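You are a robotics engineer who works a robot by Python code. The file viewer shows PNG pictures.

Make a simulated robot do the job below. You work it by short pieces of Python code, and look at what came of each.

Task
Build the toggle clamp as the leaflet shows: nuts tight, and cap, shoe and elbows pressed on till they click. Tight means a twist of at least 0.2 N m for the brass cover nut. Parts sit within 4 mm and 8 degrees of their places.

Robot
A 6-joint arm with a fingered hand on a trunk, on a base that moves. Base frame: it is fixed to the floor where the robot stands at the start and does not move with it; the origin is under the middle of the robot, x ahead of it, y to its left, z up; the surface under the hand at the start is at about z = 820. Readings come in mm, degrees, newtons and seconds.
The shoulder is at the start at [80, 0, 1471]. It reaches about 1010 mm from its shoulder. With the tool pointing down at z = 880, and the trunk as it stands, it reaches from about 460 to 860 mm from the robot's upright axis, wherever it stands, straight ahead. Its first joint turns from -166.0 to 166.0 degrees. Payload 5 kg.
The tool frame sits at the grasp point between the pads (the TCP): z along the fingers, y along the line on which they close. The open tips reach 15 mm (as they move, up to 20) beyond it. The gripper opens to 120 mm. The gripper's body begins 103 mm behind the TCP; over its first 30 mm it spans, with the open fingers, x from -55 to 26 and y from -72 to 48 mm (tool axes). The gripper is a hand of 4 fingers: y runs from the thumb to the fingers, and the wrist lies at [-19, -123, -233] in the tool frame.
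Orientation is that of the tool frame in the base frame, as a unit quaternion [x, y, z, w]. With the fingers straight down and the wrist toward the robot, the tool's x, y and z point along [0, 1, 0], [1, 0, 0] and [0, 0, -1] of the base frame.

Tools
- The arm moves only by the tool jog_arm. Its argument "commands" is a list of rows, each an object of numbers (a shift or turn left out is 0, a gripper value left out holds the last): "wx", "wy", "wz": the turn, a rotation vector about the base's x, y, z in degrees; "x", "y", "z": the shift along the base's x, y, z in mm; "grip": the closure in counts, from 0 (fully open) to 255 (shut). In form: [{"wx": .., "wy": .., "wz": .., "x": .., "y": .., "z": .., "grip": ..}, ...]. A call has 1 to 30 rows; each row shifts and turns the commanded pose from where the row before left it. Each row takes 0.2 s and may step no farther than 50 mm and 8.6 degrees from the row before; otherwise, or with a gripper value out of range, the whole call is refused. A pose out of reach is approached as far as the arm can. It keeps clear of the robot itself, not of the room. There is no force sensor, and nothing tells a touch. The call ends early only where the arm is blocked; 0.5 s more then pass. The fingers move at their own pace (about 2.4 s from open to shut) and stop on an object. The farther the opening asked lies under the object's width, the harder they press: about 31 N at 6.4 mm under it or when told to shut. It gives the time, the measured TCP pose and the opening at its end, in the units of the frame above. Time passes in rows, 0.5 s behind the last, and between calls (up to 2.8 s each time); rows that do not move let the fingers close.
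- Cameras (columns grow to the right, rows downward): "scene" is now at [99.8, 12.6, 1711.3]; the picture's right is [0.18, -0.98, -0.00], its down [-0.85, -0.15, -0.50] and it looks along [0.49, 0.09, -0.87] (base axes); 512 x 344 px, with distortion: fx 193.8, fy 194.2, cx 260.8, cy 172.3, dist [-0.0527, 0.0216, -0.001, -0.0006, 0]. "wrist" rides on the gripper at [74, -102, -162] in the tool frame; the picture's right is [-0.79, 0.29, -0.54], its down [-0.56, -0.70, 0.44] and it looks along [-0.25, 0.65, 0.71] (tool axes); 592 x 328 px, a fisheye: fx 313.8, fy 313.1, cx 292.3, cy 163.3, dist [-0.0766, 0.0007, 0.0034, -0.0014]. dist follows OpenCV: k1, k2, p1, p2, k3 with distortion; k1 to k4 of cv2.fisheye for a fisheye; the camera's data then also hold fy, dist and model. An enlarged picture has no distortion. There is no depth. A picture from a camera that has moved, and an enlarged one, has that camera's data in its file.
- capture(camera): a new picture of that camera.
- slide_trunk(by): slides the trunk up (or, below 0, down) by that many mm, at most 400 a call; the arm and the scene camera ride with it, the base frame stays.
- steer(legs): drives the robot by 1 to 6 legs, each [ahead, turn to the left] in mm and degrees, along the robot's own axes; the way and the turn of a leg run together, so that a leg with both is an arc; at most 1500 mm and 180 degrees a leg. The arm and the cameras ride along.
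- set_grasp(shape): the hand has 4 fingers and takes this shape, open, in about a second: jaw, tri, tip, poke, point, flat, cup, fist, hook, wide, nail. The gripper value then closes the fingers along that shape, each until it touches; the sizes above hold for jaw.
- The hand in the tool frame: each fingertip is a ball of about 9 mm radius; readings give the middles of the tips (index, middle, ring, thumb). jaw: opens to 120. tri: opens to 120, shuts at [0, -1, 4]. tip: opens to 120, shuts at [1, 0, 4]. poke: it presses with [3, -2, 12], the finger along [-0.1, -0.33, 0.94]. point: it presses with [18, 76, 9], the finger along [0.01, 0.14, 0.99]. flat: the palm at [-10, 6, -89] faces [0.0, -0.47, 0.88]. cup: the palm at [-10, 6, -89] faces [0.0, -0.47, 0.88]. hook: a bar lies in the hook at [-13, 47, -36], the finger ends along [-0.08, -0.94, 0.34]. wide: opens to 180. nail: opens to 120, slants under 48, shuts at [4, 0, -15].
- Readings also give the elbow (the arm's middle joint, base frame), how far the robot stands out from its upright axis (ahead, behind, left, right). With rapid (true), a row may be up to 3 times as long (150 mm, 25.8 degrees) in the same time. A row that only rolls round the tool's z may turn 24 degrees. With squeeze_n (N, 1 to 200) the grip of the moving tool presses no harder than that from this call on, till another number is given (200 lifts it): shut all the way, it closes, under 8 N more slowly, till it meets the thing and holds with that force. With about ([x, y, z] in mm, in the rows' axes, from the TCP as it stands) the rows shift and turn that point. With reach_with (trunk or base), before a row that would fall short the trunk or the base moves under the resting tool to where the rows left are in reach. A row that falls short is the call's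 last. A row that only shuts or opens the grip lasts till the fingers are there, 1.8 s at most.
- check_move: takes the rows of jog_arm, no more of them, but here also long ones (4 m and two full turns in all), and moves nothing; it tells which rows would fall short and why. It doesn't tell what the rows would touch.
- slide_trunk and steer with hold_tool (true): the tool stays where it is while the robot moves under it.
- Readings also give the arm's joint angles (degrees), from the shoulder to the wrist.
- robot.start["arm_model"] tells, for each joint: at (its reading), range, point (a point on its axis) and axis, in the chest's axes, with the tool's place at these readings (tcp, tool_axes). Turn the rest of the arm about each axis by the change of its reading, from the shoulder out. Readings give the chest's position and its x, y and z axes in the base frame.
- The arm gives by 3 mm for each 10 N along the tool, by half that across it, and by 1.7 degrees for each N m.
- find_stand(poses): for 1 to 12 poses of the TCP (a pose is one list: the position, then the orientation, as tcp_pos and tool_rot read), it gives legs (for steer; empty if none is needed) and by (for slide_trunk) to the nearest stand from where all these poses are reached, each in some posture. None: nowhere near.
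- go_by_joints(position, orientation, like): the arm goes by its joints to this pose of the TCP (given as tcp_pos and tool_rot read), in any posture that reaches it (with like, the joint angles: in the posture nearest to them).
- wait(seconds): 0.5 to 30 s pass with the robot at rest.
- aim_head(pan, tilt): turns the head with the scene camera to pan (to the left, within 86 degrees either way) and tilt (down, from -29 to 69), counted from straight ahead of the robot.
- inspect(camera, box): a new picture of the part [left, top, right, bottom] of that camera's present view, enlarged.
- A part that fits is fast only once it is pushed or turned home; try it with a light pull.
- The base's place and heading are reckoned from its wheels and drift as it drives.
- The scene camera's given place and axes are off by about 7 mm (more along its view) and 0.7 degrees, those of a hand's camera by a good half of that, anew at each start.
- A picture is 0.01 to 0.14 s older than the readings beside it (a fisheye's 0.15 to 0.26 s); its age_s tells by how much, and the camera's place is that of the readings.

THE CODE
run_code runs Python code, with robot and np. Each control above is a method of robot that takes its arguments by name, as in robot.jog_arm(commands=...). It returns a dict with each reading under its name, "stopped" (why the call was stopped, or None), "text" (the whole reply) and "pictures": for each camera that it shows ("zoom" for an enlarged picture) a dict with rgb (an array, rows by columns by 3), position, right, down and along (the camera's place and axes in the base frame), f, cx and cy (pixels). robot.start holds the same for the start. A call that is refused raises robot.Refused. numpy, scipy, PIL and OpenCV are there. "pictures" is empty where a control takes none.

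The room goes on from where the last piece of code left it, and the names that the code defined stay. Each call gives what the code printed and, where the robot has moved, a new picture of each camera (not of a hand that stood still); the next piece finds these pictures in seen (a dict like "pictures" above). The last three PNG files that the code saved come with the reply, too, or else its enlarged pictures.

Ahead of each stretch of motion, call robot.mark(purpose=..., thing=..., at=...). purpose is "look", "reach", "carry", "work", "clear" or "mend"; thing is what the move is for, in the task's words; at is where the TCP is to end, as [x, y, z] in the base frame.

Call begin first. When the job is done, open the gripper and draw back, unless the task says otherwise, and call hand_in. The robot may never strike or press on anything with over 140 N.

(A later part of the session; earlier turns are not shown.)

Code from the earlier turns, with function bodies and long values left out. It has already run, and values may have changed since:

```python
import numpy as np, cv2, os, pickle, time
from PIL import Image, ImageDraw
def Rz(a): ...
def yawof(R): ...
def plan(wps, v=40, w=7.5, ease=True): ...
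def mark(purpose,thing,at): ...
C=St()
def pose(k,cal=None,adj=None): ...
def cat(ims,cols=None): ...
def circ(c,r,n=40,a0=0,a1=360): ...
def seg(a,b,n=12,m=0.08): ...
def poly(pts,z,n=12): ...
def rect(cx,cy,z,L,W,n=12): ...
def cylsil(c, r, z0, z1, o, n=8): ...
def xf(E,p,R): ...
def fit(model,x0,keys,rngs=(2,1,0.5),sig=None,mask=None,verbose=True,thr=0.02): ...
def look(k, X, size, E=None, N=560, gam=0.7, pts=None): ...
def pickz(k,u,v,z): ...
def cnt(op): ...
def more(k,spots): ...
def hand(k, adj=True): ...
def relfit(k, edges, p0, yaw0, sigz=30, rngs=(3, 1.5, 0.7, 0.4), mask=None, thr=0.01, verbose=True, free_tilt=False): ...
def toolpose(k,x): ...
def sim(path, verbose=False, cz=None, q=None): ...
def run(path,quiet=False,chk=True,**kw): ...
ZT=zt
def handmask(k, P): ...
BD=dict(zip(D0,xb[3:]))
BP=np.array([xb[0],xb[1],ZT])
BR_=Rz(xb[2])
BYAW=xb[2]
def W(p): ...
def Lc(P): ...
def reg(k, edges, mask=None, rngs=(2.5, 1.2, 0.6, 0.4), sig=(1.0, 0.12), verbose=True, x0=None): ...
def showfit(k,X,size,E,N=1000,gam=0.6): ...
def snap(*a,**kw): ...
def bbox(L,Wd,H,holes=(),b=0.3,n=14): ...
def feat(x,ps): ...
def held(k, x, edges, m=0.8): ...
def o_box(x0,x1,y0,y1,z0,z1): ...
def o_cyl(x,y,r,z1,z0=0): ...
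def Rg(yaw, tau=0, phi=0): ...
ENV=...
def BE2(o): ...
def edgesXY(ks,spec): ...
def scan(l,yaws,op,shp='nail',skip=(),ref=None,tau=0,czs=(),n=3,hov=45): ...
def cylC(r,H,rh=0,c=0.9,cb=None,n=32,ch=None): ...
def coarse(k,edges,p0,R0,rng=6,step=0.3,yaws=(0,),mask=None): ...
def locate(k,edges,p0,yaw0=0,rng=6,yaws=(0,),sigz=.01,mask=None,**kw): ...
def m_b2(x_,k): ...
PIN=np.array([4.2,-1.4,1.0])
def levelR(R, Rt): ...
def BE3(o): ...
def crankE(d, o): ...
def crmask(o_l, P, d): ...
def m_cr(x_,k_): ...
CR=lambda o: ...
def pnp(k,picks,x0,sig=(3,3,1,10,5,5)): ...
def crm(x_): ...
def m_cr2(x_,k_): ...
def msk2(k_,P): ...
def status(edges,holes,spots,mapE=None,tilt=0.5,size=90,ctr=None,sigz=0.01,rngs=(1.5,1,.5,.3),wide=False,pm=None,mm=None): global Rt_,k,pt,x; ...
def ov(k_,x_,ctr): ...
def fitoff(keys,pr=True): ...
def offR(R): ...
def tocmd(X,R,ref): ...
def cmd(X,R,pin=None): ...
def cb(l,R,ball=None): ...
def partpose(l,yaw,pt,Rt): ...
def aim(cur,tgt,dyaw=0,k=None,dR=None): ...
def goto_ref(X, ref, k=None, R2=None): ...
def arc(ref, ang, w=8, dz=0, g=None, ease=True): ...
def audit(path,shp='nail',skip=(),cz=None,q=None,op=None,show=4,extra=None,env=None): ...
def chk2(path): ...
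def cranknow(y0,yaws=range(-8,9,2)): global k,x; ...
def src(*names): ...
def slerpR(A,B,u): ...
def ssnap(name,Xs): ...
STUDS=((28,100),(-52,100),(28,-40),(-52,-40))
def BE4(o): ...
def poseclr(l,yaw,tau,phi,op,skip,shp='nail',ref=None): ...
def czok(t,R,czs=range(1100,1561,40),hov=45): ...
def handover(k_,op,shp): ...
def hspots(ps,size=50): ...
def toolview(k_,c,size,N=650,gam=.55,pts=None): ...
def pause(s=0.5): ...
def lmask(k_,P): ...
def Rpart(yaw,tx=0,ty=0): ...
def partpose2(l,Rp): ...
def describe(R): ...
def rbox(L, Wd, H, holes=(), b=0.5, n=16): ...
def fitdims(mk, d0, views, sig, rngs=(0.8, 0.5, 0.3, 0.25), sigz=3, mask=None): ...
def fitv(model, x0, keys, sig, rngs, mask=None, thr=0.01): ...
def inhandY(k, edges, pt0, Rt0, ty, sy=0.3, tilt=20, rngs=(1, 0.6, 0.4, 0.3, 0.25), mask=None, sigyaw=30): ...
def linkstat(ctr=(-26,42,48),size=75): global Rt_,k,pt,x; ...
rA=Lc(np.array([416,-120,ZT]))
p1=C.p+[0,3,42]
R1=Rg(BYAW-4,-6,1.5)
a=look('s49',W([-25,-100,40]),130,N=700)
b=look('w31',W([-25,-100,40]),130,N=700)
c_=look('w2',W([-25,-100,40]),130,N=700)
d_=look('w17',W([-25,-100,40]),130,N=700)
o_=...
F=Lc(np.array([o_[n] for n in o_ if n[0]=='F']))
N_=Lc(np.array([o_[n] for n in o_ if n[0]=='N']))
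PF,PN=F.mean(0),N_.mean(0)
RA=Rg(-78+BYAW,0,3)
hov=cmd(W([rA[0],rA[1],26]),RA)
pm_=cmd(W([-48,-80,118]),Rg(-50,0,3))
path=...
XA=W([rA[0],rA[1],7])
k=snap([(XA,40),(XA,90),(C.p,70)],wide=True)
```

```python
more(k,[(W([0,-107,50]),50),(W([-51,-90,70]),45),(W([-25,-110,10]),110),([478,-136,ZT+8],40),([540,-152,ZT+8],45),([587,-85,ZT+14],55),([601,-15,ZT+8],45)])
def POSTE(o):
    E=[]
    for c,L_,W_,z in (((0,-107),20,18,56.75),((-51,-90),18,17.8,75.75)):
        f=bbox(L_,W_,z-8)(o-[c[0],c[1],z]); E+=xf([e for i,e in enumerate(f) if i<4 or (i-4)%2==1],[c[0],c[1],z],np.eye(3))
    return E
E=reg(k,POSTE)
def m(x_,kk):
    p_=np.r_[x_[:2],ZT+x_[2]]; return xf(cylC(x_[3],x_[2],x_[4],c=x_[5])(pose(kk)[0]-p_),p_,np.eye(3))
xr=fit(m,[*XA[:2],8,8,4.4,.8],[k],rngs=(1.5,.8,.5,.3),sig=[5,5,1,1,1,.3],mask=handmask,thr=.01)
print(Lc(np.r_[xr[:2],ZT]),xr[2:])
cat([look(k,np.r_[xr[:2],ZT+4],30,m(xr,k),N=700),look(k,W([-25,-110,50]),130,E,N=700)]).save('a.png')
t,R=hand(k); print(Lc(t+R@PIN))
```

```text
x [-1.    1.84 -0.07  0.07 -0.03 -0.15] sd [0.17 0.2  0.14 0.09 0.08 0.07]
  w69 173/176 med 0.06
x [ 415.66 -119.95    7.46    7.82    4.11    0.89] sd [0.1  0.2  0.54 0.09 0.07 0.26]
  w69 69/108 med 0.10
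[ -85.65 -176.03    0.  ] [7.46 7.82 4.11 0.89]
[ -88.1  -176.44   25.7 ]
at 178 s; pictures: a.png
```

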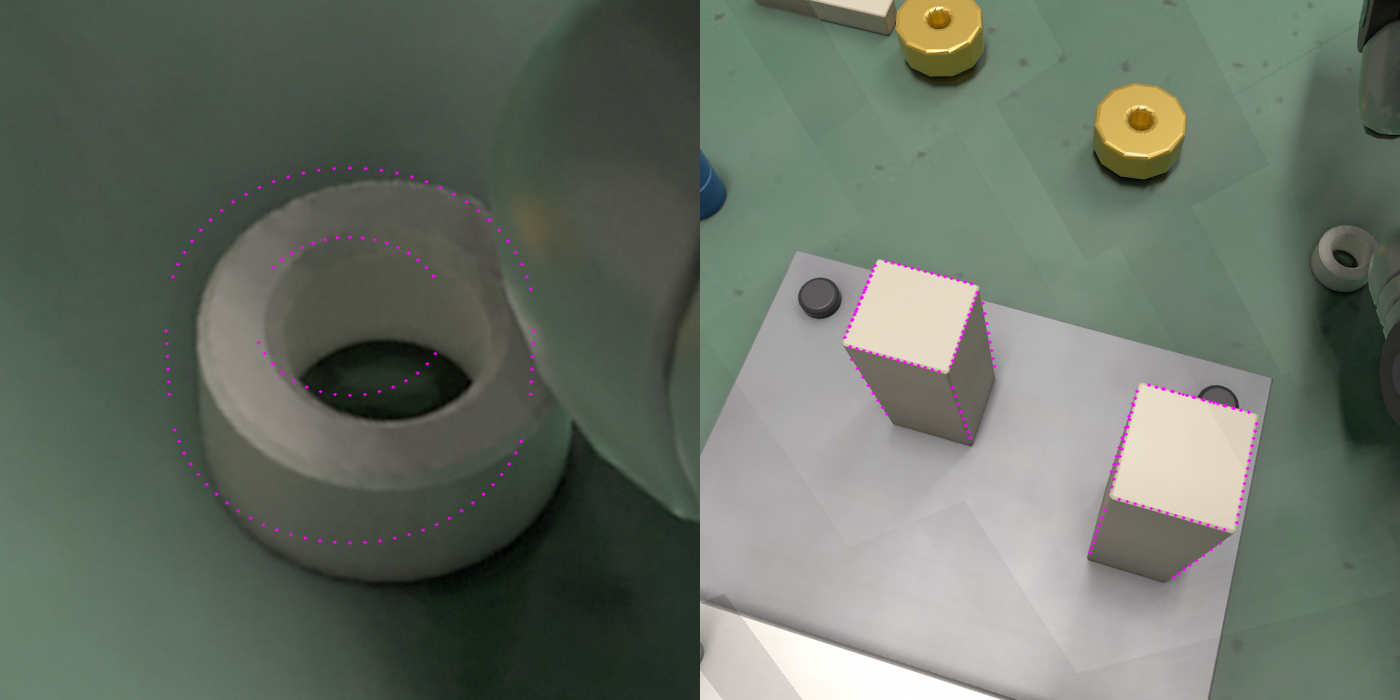

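```python
look(k,np.r_[xr[:2],ZT+4],30,None,N=700); X0=pickz(k,385,322,ZT+8)
xr=fit(m,[*X0[:2],8,8,4.4,.8],[k],rngs=(.8,.5,.3),sig=[5,5,1,1,1,.3],mask=handmask,thr=.01)
print(Lc(np.r_[xr[:2],ZT]),xr[2:])
cat([look(k,np.r_[xr[:2],ZT+4],30,m(xr,k),N=700),look(k,[478,-136,ZT+8],40,N=700)]).save('a.png')
```

```text
x [ 414.65 -117.97    8.13    8.06    4.36    0.78] sd [0.08 0.18 0.52 0.06 0.04 0.26]
  w69 87/108 med 0.04
[ -86.56 -174.      0.  ] [8.13 8.06 4.36 0.78]
at 178 s; pictures: a.png
```

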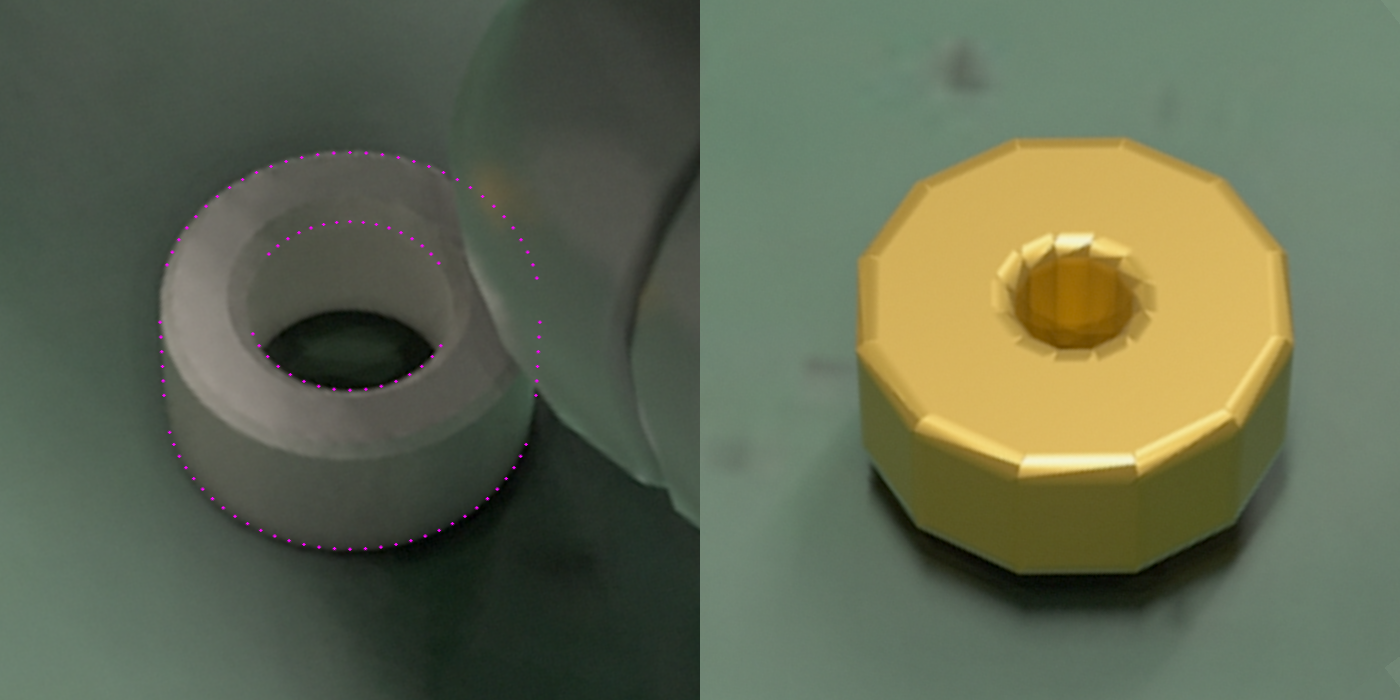

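```python
RING=cylC(8.03,8,4.35,c=.75)
PINC=np.array([4.2,-1.8,1.0])
p,R=goto_ref(np.r_[xr[:2],ZT-1.0],PINC,k); print(p-C.p)
pa=plan([(p+[0,0,12],R,C.g),(p,R,C.g)],v=9)
run(pa+[pa[-1]]*3)
XA=np.r_[xr[:2],ZT+8]
k=snap([(XA,36),(XA,70),(W([0,-107,50]),50),(W([-51,-90,70]),45),(W([-25,-110,10]),110)],wide=False)
E=reg(k,POSTE)
x,xt,Es=locate(k,RING,XA,0,rng=3)
t,R=hand(k); print(Lc(t+R@PINC),R.T@(t+R@PINC-x[:3]+[0,0,8]),C.r['fingertips'])
Image.fromarray(showfit(k,x[:3],60,Es)).save('a.png')
```

```text
[  1.52   2.13 -26.68]
t 179.7 tcp [412.7, -121.3, 817.1] yaw -74.8 dev [-3.3 -0.9  0.9] [ 0.16 -0.39  0.37] open 25.8 elb [11.6, -2.7, 1048.0] q [ -1 -14 110 -38 -85  75] stop None
view w70
x [-1.25  0.97 -0.23  0.05 -0.05 -0.2 ] sd [0.15 0.17 0.13 0.09 0.07 0.07]
  w70 174/176 med 0.07
x [ 414.83 -117.78  824.41   -0.01   -0.      0.  ] sd [ 0.03  0.04  0.01 30.    0.    0.  ]
  w70 95/108 med 0.04
  local [ -86.38 -173.82    8.  ] yaw -2.82 tool [ 3.76 -0.87 -7.76]
[ -85.97 -173.23   -0.8 ] [ 0.51 -0.53  0.77] [[4.2, 21.9, -14.4], [-11.9, -4.9, -55.5], [-33.6, -8.6, -65.9], [3.2, -23.2, -17.2]]
at 180 s; pictures: scene, wrist, a.png
```

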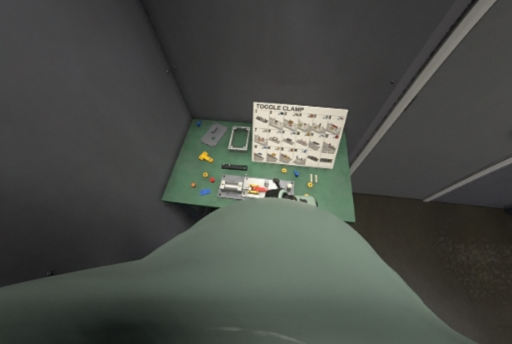

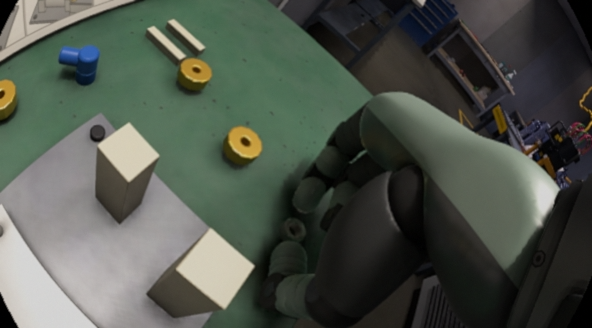

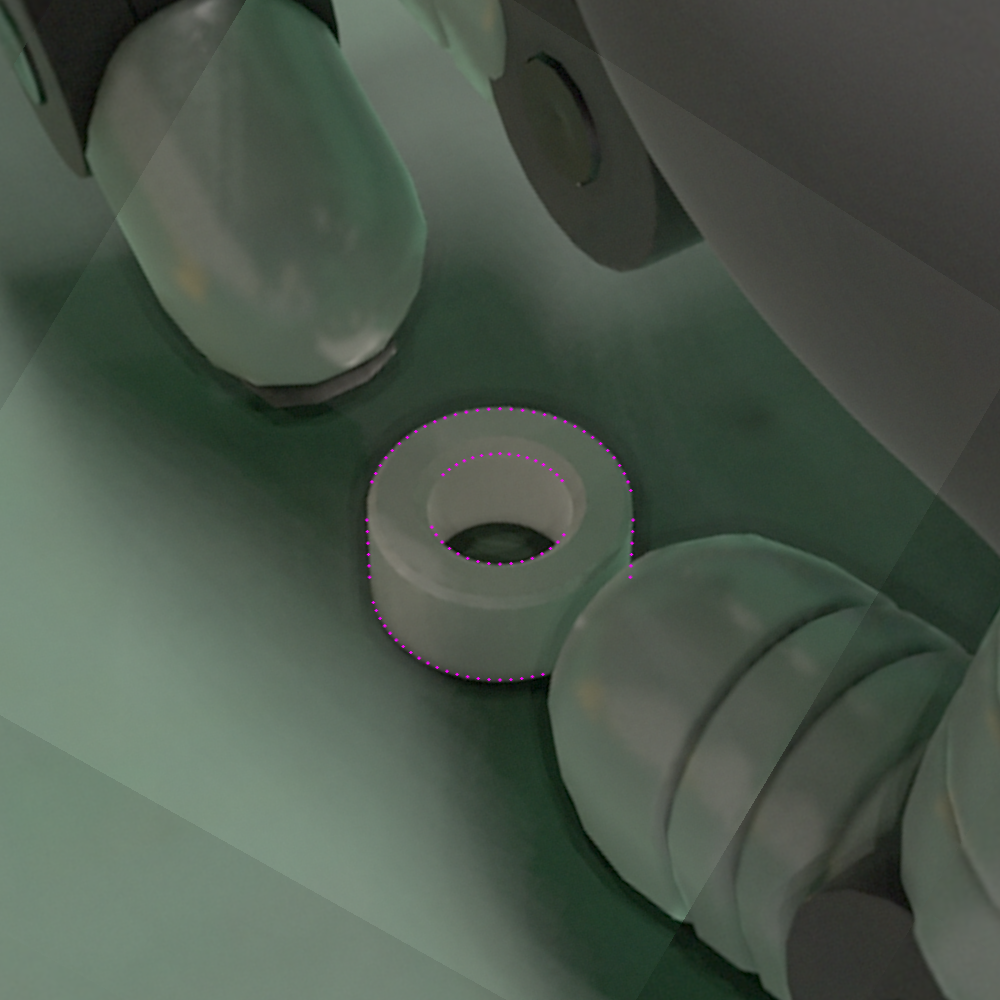

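```python
p=C.p+[0,0,-0.8]
run([(p,C.R,C.g),(p,C.R,255),(p,C.R,255),(p,C.R,255)],squeeze_n=6)
k=snap([(XA,36),(XA,70)],wide=False)
x,xt,Es=locate(k,RING,XA,0,rng=3); print(C.r['fingertips'])
a=showfit(k,x[:3],44,Es,N=750)
pt,Rt_=toolpose(k,x)
assert 6<C.r['opening']<14
mark('carry','grey ring',cmd(W([-26.2,.5,43]),RA))
run([(C.p+[0,0,dz],C.R,255) for dz in (2,6,12,20,28,28,28)])
k=snap(hspots([[0,0,-3]],36)+hspots([[0,0,0]],70),wide=False); print(C.r['fingertips'])
b=toolview(k,pt,44,N=750)
cat([a,b]).save('a.png')
```

```text
t 181.8 tcp [412.7, -121.4, 816.6] yaw -74.8 dev [-3.3 -1.   1.2] [ 0.16 -0.39  0.37] open 7.8 elb [11.6, -2.7, 1048.0] q [ -1 -14 110 -39 -85  75] stop None
view w71
x [ 415.09 -116.32  824.41   -0.     -0.      0.  ] sd [ 0.04  0.06  0.01 30.    0.    0.  ]
  w71 48/108 med 0.05
  local [ -86.05 -172.38    8.  ] yaw -2.82 tool [ 3.27 -3.9  -8.05]
[[4.7, 10.7, -13.2], [-12.2, -4.1, -67.8], [-33.1, -6.8, -75.4], [2.7, -17.5, -17.1]]
t 183.3 tcp [411.8, -122.1, 843.1] yaw -74.8 dev [-4.2 -1.7 -0.3] [ 0.16 -0.39  0.37] open 7.1 elb [17.0, 0.1, 1049.0] q [ -1 -14 115 -38 -89  72] stop None
view w72
[[4.1, 9.7, -13.1], [-12.0, -2.1, -69.8], [-32.6, -4.5, -76.8], [2.7, -17.5, -17.1]]
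at 183 s; pictures: scene, wrist, a.png
```

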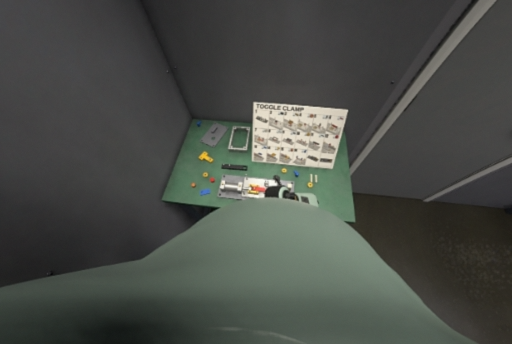

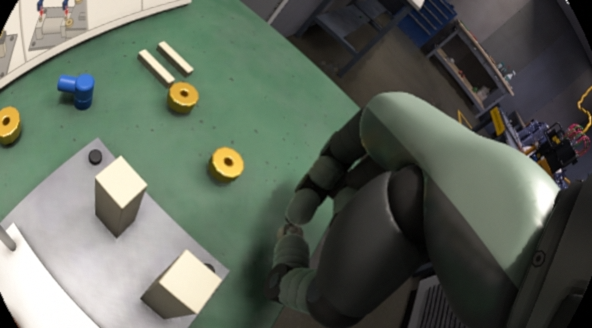

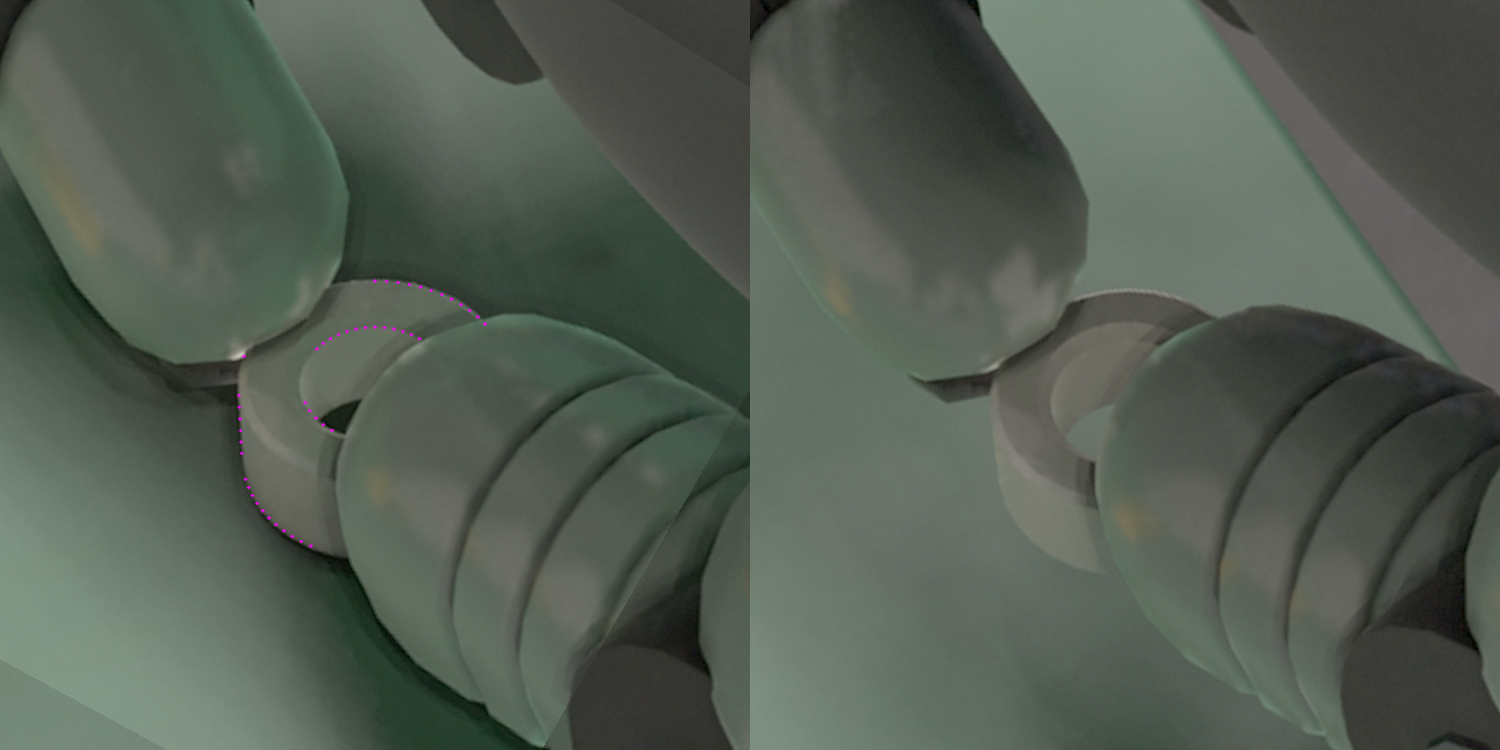

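```python
def ringM(r,H,rh,c=.75,n=32):
    base=cylC(r,H,rh,c=c,n=n)
    def f(o):
        a=np.degrees(np.arctan2(o[1],o[0]))
        return base(o)+[circ([0,0,-H+c],rh,10,a+140,a+220),circ([0,0,-c],r,14,a-80,a+80)]
    return f
RING2=ringM(8.03,8,4.35)
x,pt1,Rt1,Es=inhandY(k,RING2,pt+[0,0,1.0],Rt_,-4.1,sy=.05,sigyaw=.01,rngs=(1,.6,.4,.25))
Image.fromarray(showfit(k,x[:3]-[0,0,3],30,Es,N=800)).save('a.png')
pt,Rt_=pt1,Rt1
Rl=levelR(C.R,Rt_); print(describe(Rl))
```

```text
tool [ 3.44 -4.1  -6.75] local [ -87.53 -172.72   33.61] yaw -3.01 tilt [-3.08  1.49  0.  ]
yaw -78.1 tau 2.5 phi 0.3
at 183 s; pictures: a.png
```

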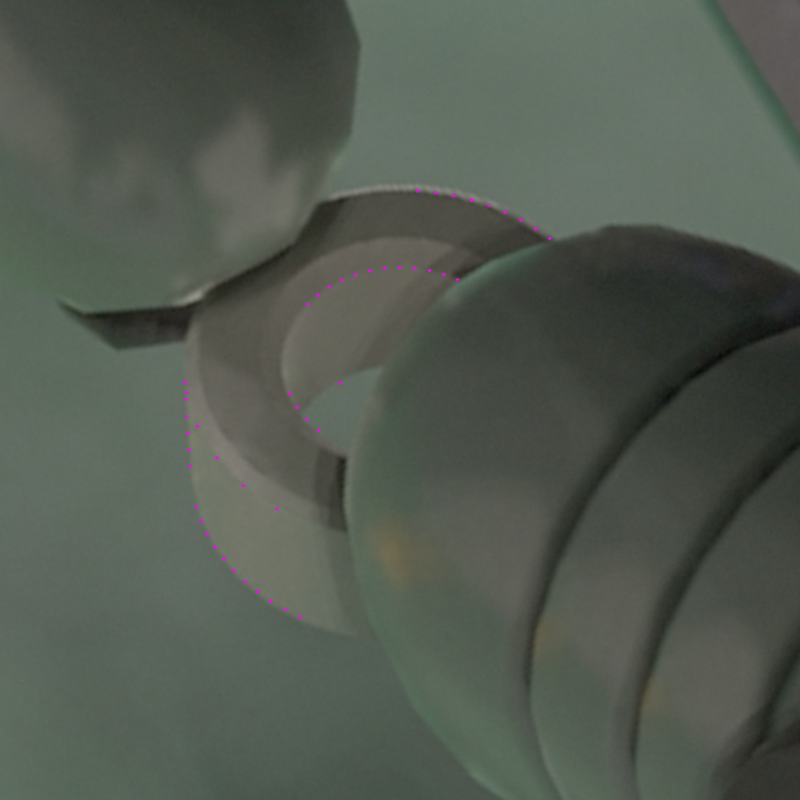

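```python
def ringpose(l,yaw):
    R=Rz(yaw+BYAW-yawof(Rl))@Rl; return tocmd(W(l),R,pt),R
ex=np.array([[*(pt+Rt_@[0,0,-4]),8.5]])
CP=np.array([-26.2,0.55])
for yw in (-70,-75,-80):
    pe,Re=ringpose([*CP,50.3],yw); audit([(pe,Re,255)],'nail',op=8,show=5,skip=('link',)); audit([(pe,Re,255)],'nail',op=21,show=5,skip=('link',))
ph,Rh=ringpose([*CP,61.5],-74)
pA,RA1=ringpose([-84,-165,98],-76); pB,RB=ringpose([-55,-85,108],-72); pC,RC=ringpose([-28,-5,98],-72)
path=plan([(pA,RA1,255),(pB,RB,255),(pC,RC,255),(ph+[0,0,12],Rh,255),(ph,Rh,255)],v=28,w=6)
audit(path,'nail',op=8,extra=ex,show=7); print(chk2(path)); print(np.round(sim(path)[:,:6]))
```

```text
margins [137.3  62.   38.4 125.7  13.1  86.4] err 0.00 max step 
rows 1 [(-3.4, 'thumb', 'crank', 0), (-1.3, 'ring', 'sNR', 0), (9.0, 'thumb', 'rail1', 0), (11.9, 'index', 'pivot', 0), (12.4, 'thumb', 'pin', 0)]
margins [137.3  62.   38.4 125.7  13.1  86.4] err 0.00 max step 
rows 1 [(-1.3, 'ring', 'sNR', 0), (2.8, 'thumb', 'crank', 0), (6.4, 'thumb', 'rail1', 0), (10.1, 'thumb', 'pin', 0), (14.6, 'index', 'pivot', 0)]
margins [137.   63.5  39.9 125.3   9.9  82.2] err 0.00 max step 
rows 1 [(-3.4, 'thumb', 'crank', 0), (-1.0, 'ring', 'sNR', 0), (9.0, 'thumb', 'rail1', 0), (10.6, 'thumb', 'pin', 0), (13.3, 'index', 'pivot', 0)]
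margins [137.   63.5  39.9 125.3   9.9  82.2] err 0.00 max step 
rows 1 [(-1.0, 'ring', 'sNR', 0), (2.8, 'thumb', 'crank', 0), (6.5, 'thumb', 'rail1', 0), (7.7, 'thumb', 'pin', 0), (13.5, 'thumb', 'rail2', 0)]
margins [136.9  65.   41.5 125.2   6.9  78.1] err 0.00 max step 
rows 1 [(-3.4, 'thumb', 'crank', 0), (0.4, 'ring', 'sNR', 0), (9.1, 'thumb', 'pin', 0), (9.3, 'thumb', 'rail1', 0), (13.7, 'thumb', 'rail2', 0)]
margins [136.9  65.   41.5 125.2   6.9  78.1] err 0.00 max step 
rows 1 [(0.4, 'ring', 'sNR', 0), (2.7, 'thumb', 'crank', 0), (6.0, 'thumb', 'pin', 0), (7.0, 'thumb', 'rail1', 0), (12.0, 'thumb', 'rail2', 0)]
margins [137.1  52.2  21.5 124.3   6.6  84.3] err 0.00 max step [4.8 2.1 4.7 1.6 2.8 4.1]
rows 12 [(-0.5, 'part', 'crank', 11), (7.0, 'part', 'link', 11), (10.0, 'ring', 'sNR', 11), (16.1, 'part', 'pivot', 11), (19.1, 'part', 'postN', 5), (19.1, 'thumb', 'rail1', 11), (19.5, 'thumb', 'pin', 11)]
every row is in reach
[[  -1.  -14.  117.  -38.  -90.   71.]
 [   0.  -14.  121.  -36.  -93.   68.]
 [   1.  -13.  126.  -35.  -96.   65.]
 [  -4.  -12.  125.  -36.  -98.   67.]
 [  -9.  -11.  125.  -37. -101.   69.]
 [ -13.   -9.  124.  -38. -103.   71.]
 [ -17.   -8.  122.  -39. -105.   74.]
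 [ -21.   -6.  119.  -39. -107.   77.]
 [ -25.   -4.  117.  -40. -108.   80.]
 [ -27.   -2.  113.  -40. -108.   84.]
 [ -27.   -2.  110.  -39. -107.   87.]
 [ -27.   -3.  109.  -39. -106.   88.]]
at 183 s; pictures: scene, wrist
```

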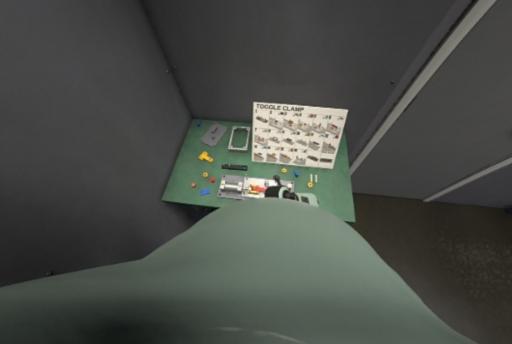

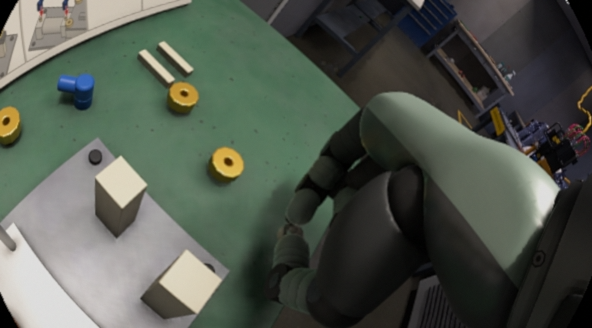

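```python
run(path+[path[-1]]*3)
def BE5(o):
    d=BD; zp=d['zp']; E=[]
    for c in STUDS: E+=[circ([c[0],c[1],d['zs']],d['rst'],16)]+cylsil(c,d['rs'],zp+2,d['zs']-17,o,8)
    E+=poly([(d['x0'],d['y0']),(d['x1'],d['y0']),(d['x1'],d['y1']),(d['x0'],d['y1'])],zp,24)
    return E+[circ([0,0,79],3.45,16)]+xf(rect(0,0,0,20,18),[0,-107,56.75],np.eye(3))
RSP=[(W([-26,0,50]),45),(W([0,0,60]),60),(W([28,-40,45]),70),(W([28,100,45]),70),(W([0,-107,50]),50),(W([10,20,20]),110),(W([-26,45,45]),70)]
def ringstat(ctr,spots=RSP,size=50,mapE=None,ty=-4.1):
    global k,x,pt,Rt_
    k=snap(spots+hspots([[0,0,-3]],30),wide=False)
    x,p_,R_,Es=inhandY(k,RING2,pt,Rt_,ty,sy=.05,sigyaw=.01,rngs=(1,.6,.4,.25))
    E=reg(k,mapE or BE5,mask=held(k,x,RING2))
    x,pt,Rt_,Es=inhandY(k,RING2,p_,R_,ty,sy=.05,sigyaw=.01,rngs=(.5,.3)); print('bottom',feat(x,[[0,0,-8]]),'map-cmd',hand(k)[0]-C.p,C.r['fingertips'])
    cat([showfit(k,W(ctr),size,E+Es+[circ(W([*ctr[:2],49.7]),2.5,16)],N=750),showfit(k,W([0,0,45]),200,E,N=750)]).save('a.png')
ringstat([*CP,52])
```

```text
t 186.4 tcp [464.8, 53.4, 871.8] yaw -70.9 dev [-2.2 -1.2  1.3] [ 0.43 -0.13  0.3 ] open 7.2 elb [95.1, 7.5, 1042.6] q [ -27   -3  110  -39 -106   87] stop None
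view w73
  tool [ 3.55 -4.1  -6.49] local [-27.54  -0.38  61.58] yaw 1.07 tilt [-1.19  0.93  0.  ]
x [-0.45  0.58  0.45 -0.05  0.   -0.01] sd [0.19 0.13 0.12 0.04 0.05 0.02]
  w73 222/288 med 0.05
  tool [ 3.54 -4.1  -6.49] local [-28.     0.07  62.14] yaw 1.06 tilt [-1.19  0.85  0.  ]
bottom [[-28.12  -0.1   54.15]] map-cmd [-4.14 -0.78  1.45] [[4.1, 9.7, -13.1], [-12.0, -2.1, -69.8], [-32.6, -4.5, -76.8], [2.7, -17.5, -17.1]]
at 186 s; pictures: scene, wrist, a.png
```

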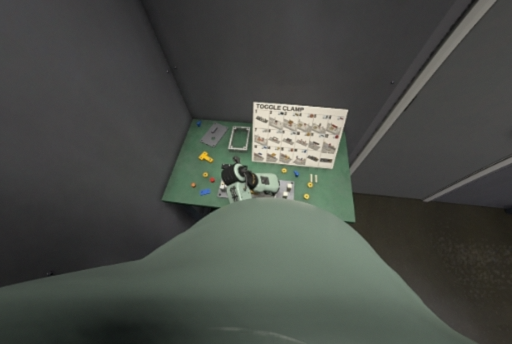

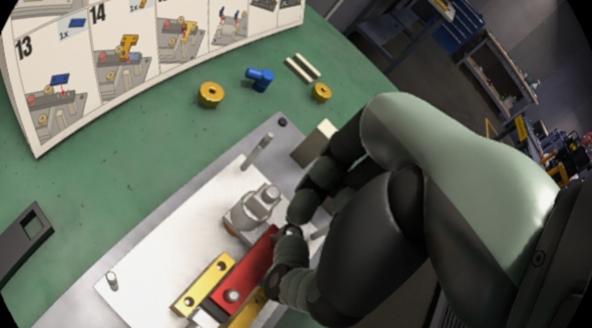

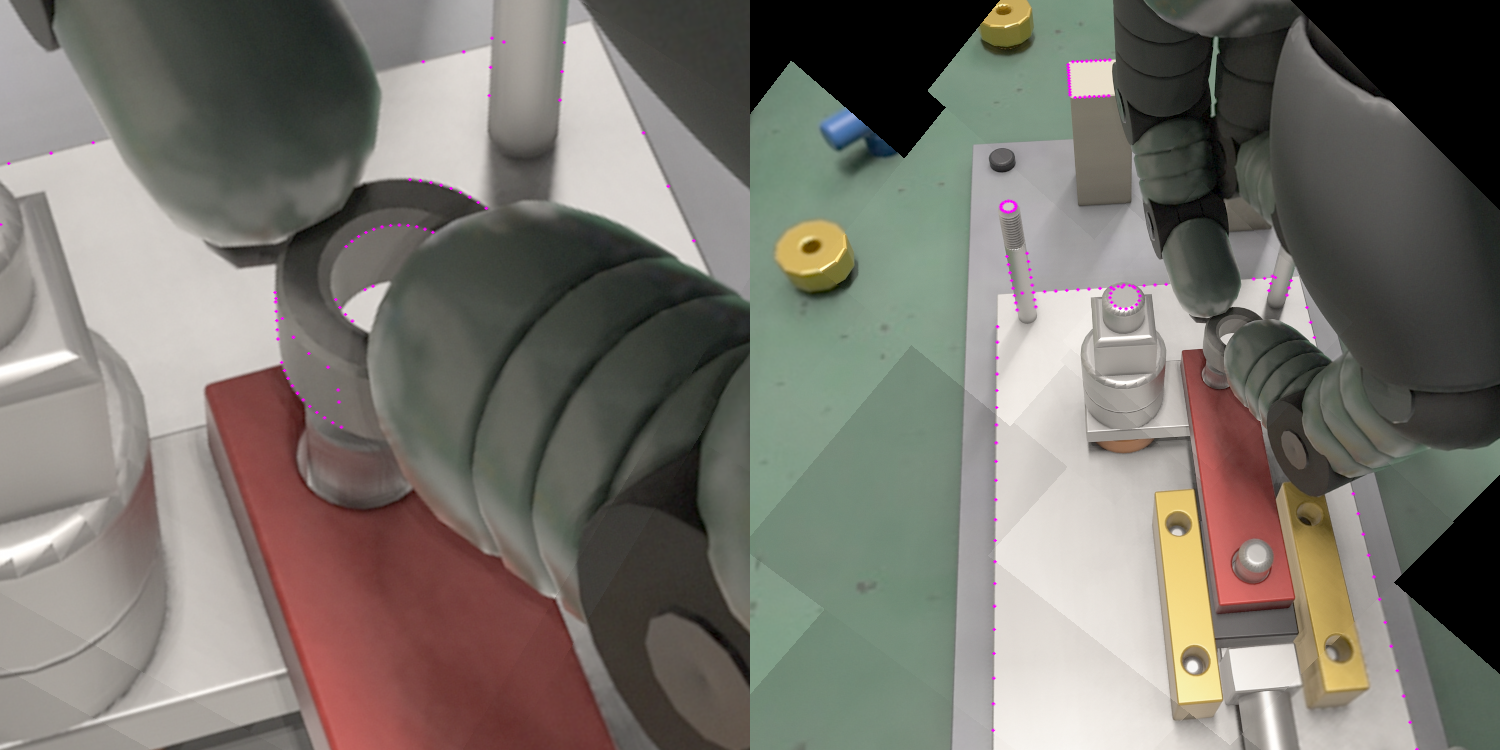

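```python
def pinfit(k,c0,z0,z1,r=3.9,mask=None):
    def m(x_,kk):
        o=Lc(pose(kk)[0]); a=np.degrees(np.arctan2(o[1]-x_[1],o[0]-x_[0]))
        return xf(cylsil(x_[:2],r,z0+.3,z1,o,8)+[circ([x_[0],x_[1],z0-.25],4.55,16,a-80,a+80)],BP,BR_)
    x_=fit(m,c0,[k],rngs=(1,.5,.3),sig=[1,1],mask=mask or handmask,thr=.01); return x_,m(x_,k)
cp,Ep=pinfit(k,[-26,0],41.2,46,mask=held(k,x,RING2))
sp_,Ep2=pinfit(k,[-26,52.9],41.2,47)
cat([showfit(k,W([*cp,45]),30,Ep,N=600),showfit(k,W([*sp_,45]),30,Ep2,N=600)]).save('b.png')
```

```text
x [-25.62  -0.55] sd [0.05 0.09]
  w73 19/32 med 0.02
x [-25.98  52.87] sd [0.06 0.07]
  w73 31/32 med 0.07
at 186 s; pictures: b.png
```

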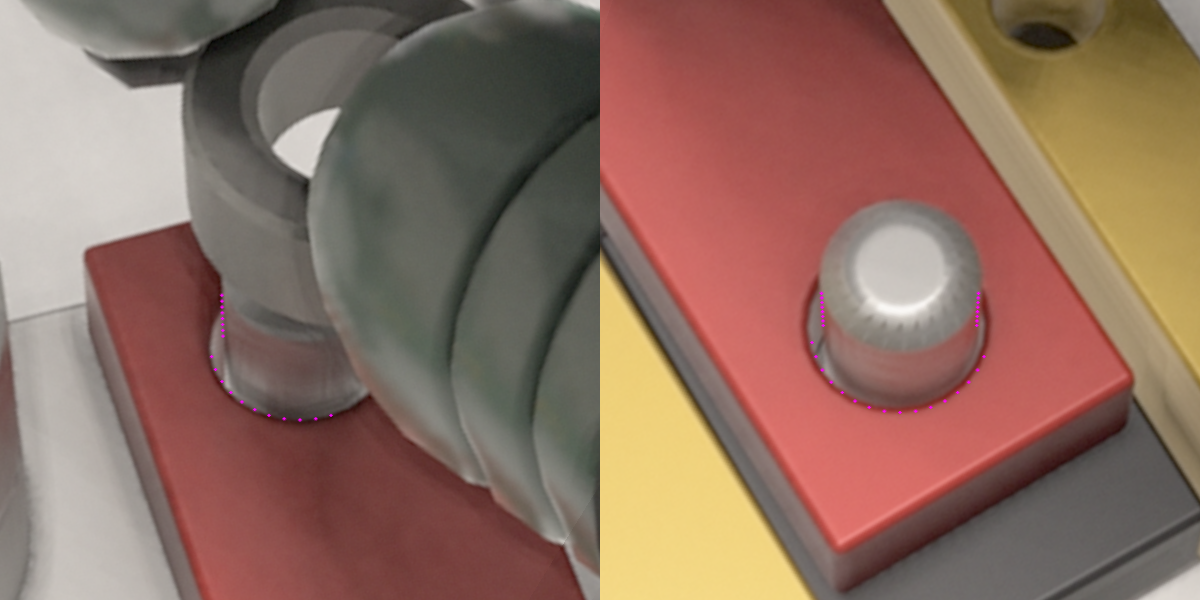

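```python
CP=np.array([-25.75,-0.35]); f=feat(x,[[0,0,-8]])[0]
p,R=aim(f,[*CP,f[2]-1]); 
pa=[(C.p+(p-C.p)*.5,R,255),(p,R,255),(p,R,255)]+[(p-[0,0,dz],R,255) for dz in (1.5,3,4.5,6,7.5,8.7,8.7,8.7,8.7)]
run(pa)
ringstat([*CP,48])
```

```text
t 188.9 tcp [466.1, 54.1, 861.0] yaw -70.9 dev [-3.3 -0.4  0.2] [ 0.43 -0.13  0.3 ] open 7.2 elb [95.1, 7.5, 1042.6] q [ -27   -3  108  -38 -104   88] stop None
view w74
  tool [ 3.6  -4.1  -6.54] local [-25.23  -0.84  51.65] yaw 1.06 tilt [-0.97  0.87  0.  ]
x [-0.73  1.27  0.21 -0.05 -0.04  0.02] sd [0.19 0.12 0.11 0.04 0.06 0.02]
  w74 205/288 med 0.03
  tool [ 3.59 -4.1  -6.52] local [-25.77   0.31  51.92] yaw 1.08 tilt [-1.08  0.83  0.  ]
bottom [[-25.89   0.16  43.92]] map-cmd [-4.34 -0.31  0.89] [[4.1, 9.7, -13.1], [-12.0, -2.1, -69.8], [-32.6, -4.5, -76.8], [2.7, -17.5, -17.1]]
at 189 s; pictures: scene, wrist, a.png
```

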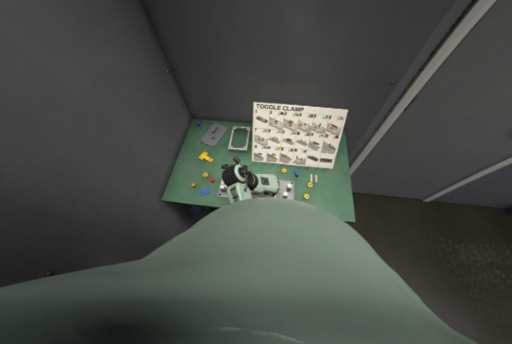

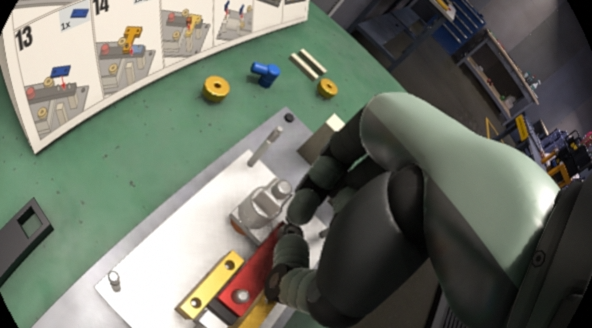

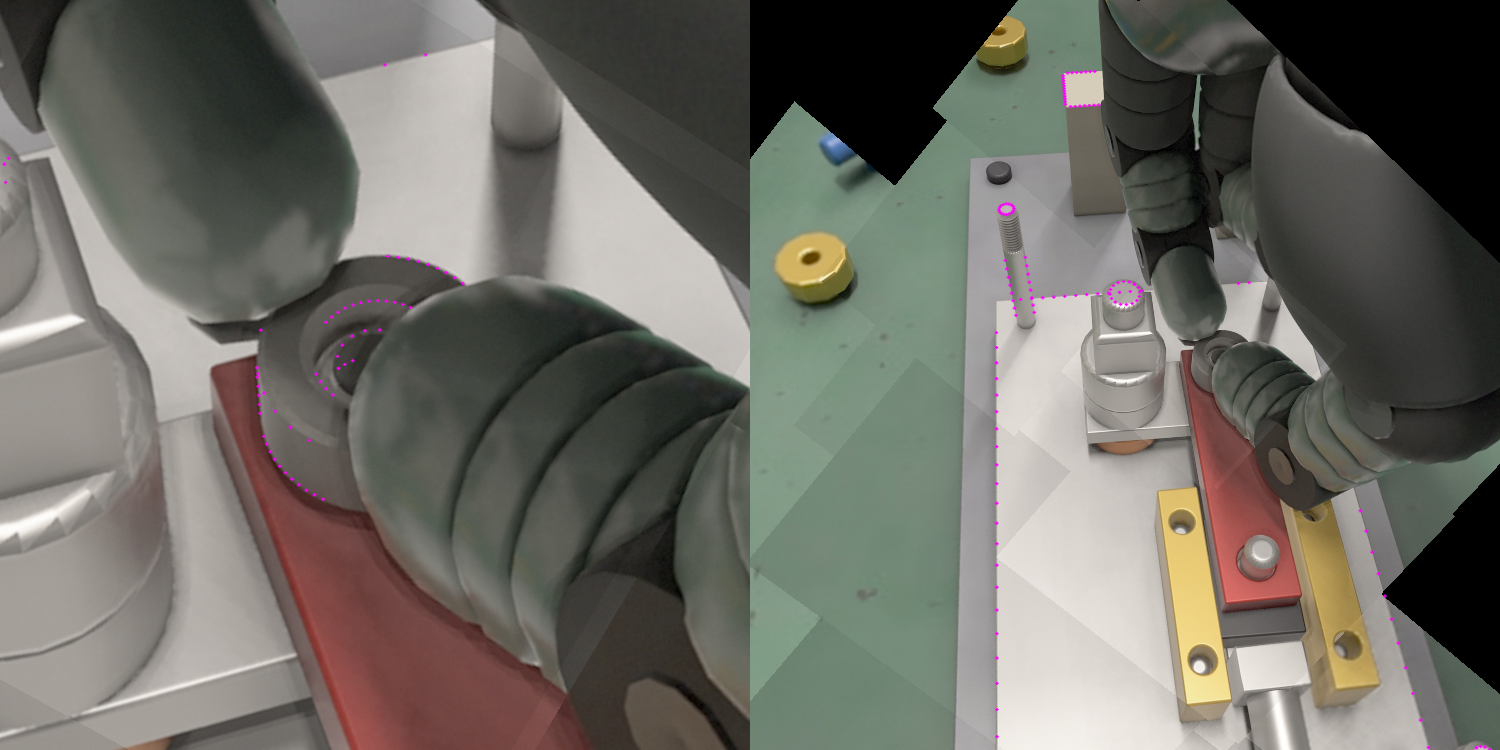

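```python
mark('clear','grey ring',C.p+[0,0,45])
run([(C.p,C.R,cnt(22))]*4)
k=snap(RSP,wide=False); E=reg(k,BE5,verbose=False)
x,xt,Es=relfit(k,RING,W([*CP,49.2]),0,sigz=3,rngs=(.8,.5,.3),mask=handmask); print(Lc(x[:3]),C.r['fingertips'])
Image.fromarray(showfit(k,W([*CP,46]),50,Es,N=800)).save('a.png')
```

```text
t 190.7 tcp [466.1, 54.1, 861.1] yaw -70.9 dev [-3.3 -0.4  0.3] [ 0.43 -0.13  0.3 ] open 23.4 elb [95.1, 7.5, 1042.6] q [ -27   -3  108  -38 -104   88] stop None
view w75
x [467.19  59.45 866.86  -0.    -0.     0.  ] sd [ 0.1   0.46  0.65 30.    0.    0.  ]
  w75 75/108 med 0.02
[-25.38   0.62  50.45] [[4.4, 20.5, -14.5], [-12.5, -4.6, -56.0], [-32.6, -8.2, -65.2], [2.9, -20.7, -16.3]]
at 191 s; pictures: scene, wrist, a.png
```

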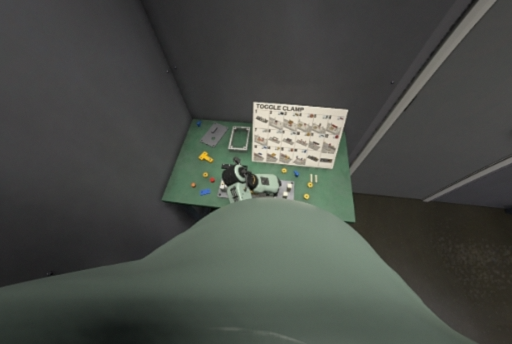

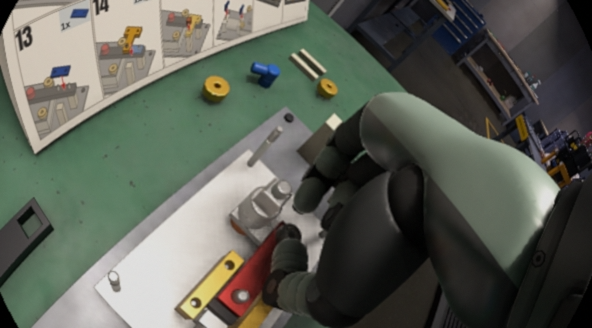

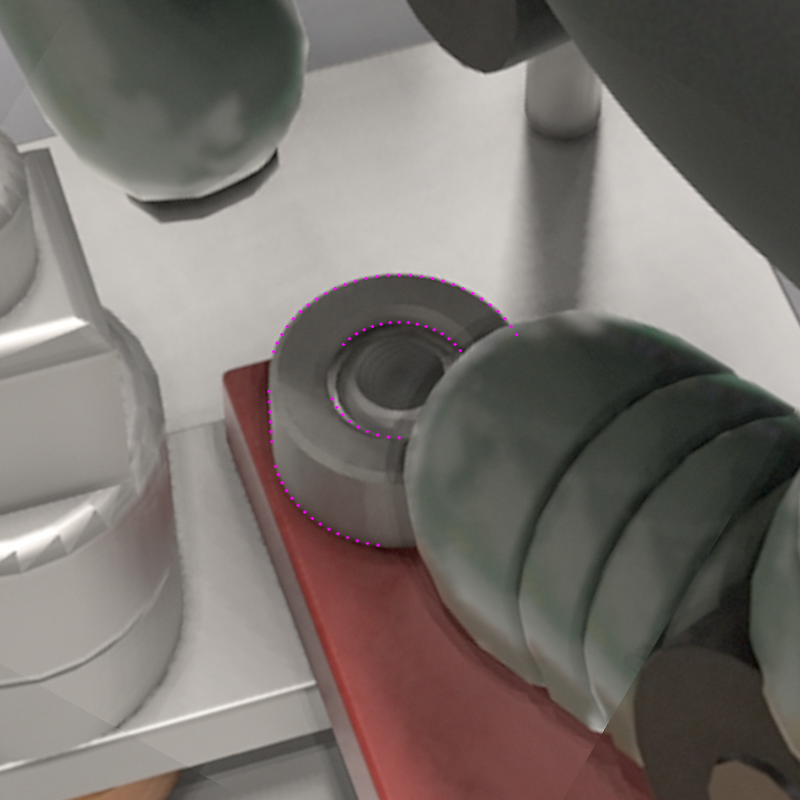

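```python
ENV['ringA']=o_cyl(-25.7,-0.3,8,49.5)
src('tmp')
import textwrap
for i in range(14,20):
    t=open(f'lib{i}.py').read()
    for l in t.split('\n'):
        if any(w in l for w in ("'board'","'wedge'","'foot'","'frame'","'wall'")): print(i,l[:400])
def edges3(Ps): return [seg(W(a),W(b),14,0.0) for a,b in Ps]
EB=edges3([((145,92,4),(296,92,265)),((145,93,3),(336,93,3)),((336,93,3),(336,-60,3)),((327,10,3),(296,10,265)),((145,10,3),(327,10,3)),((417,-150,0),(417,250,0))])
ims=[look(k_,W([330,40,70]),330,EB,N=750,pts=[W([367.8,-9.1,8])]) for k_ in ('w49','w33','w34','w4')]
cat(ims,2).save('a.png')
```

```text
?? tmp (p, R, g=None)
at 191 s; pictures: a.png
```

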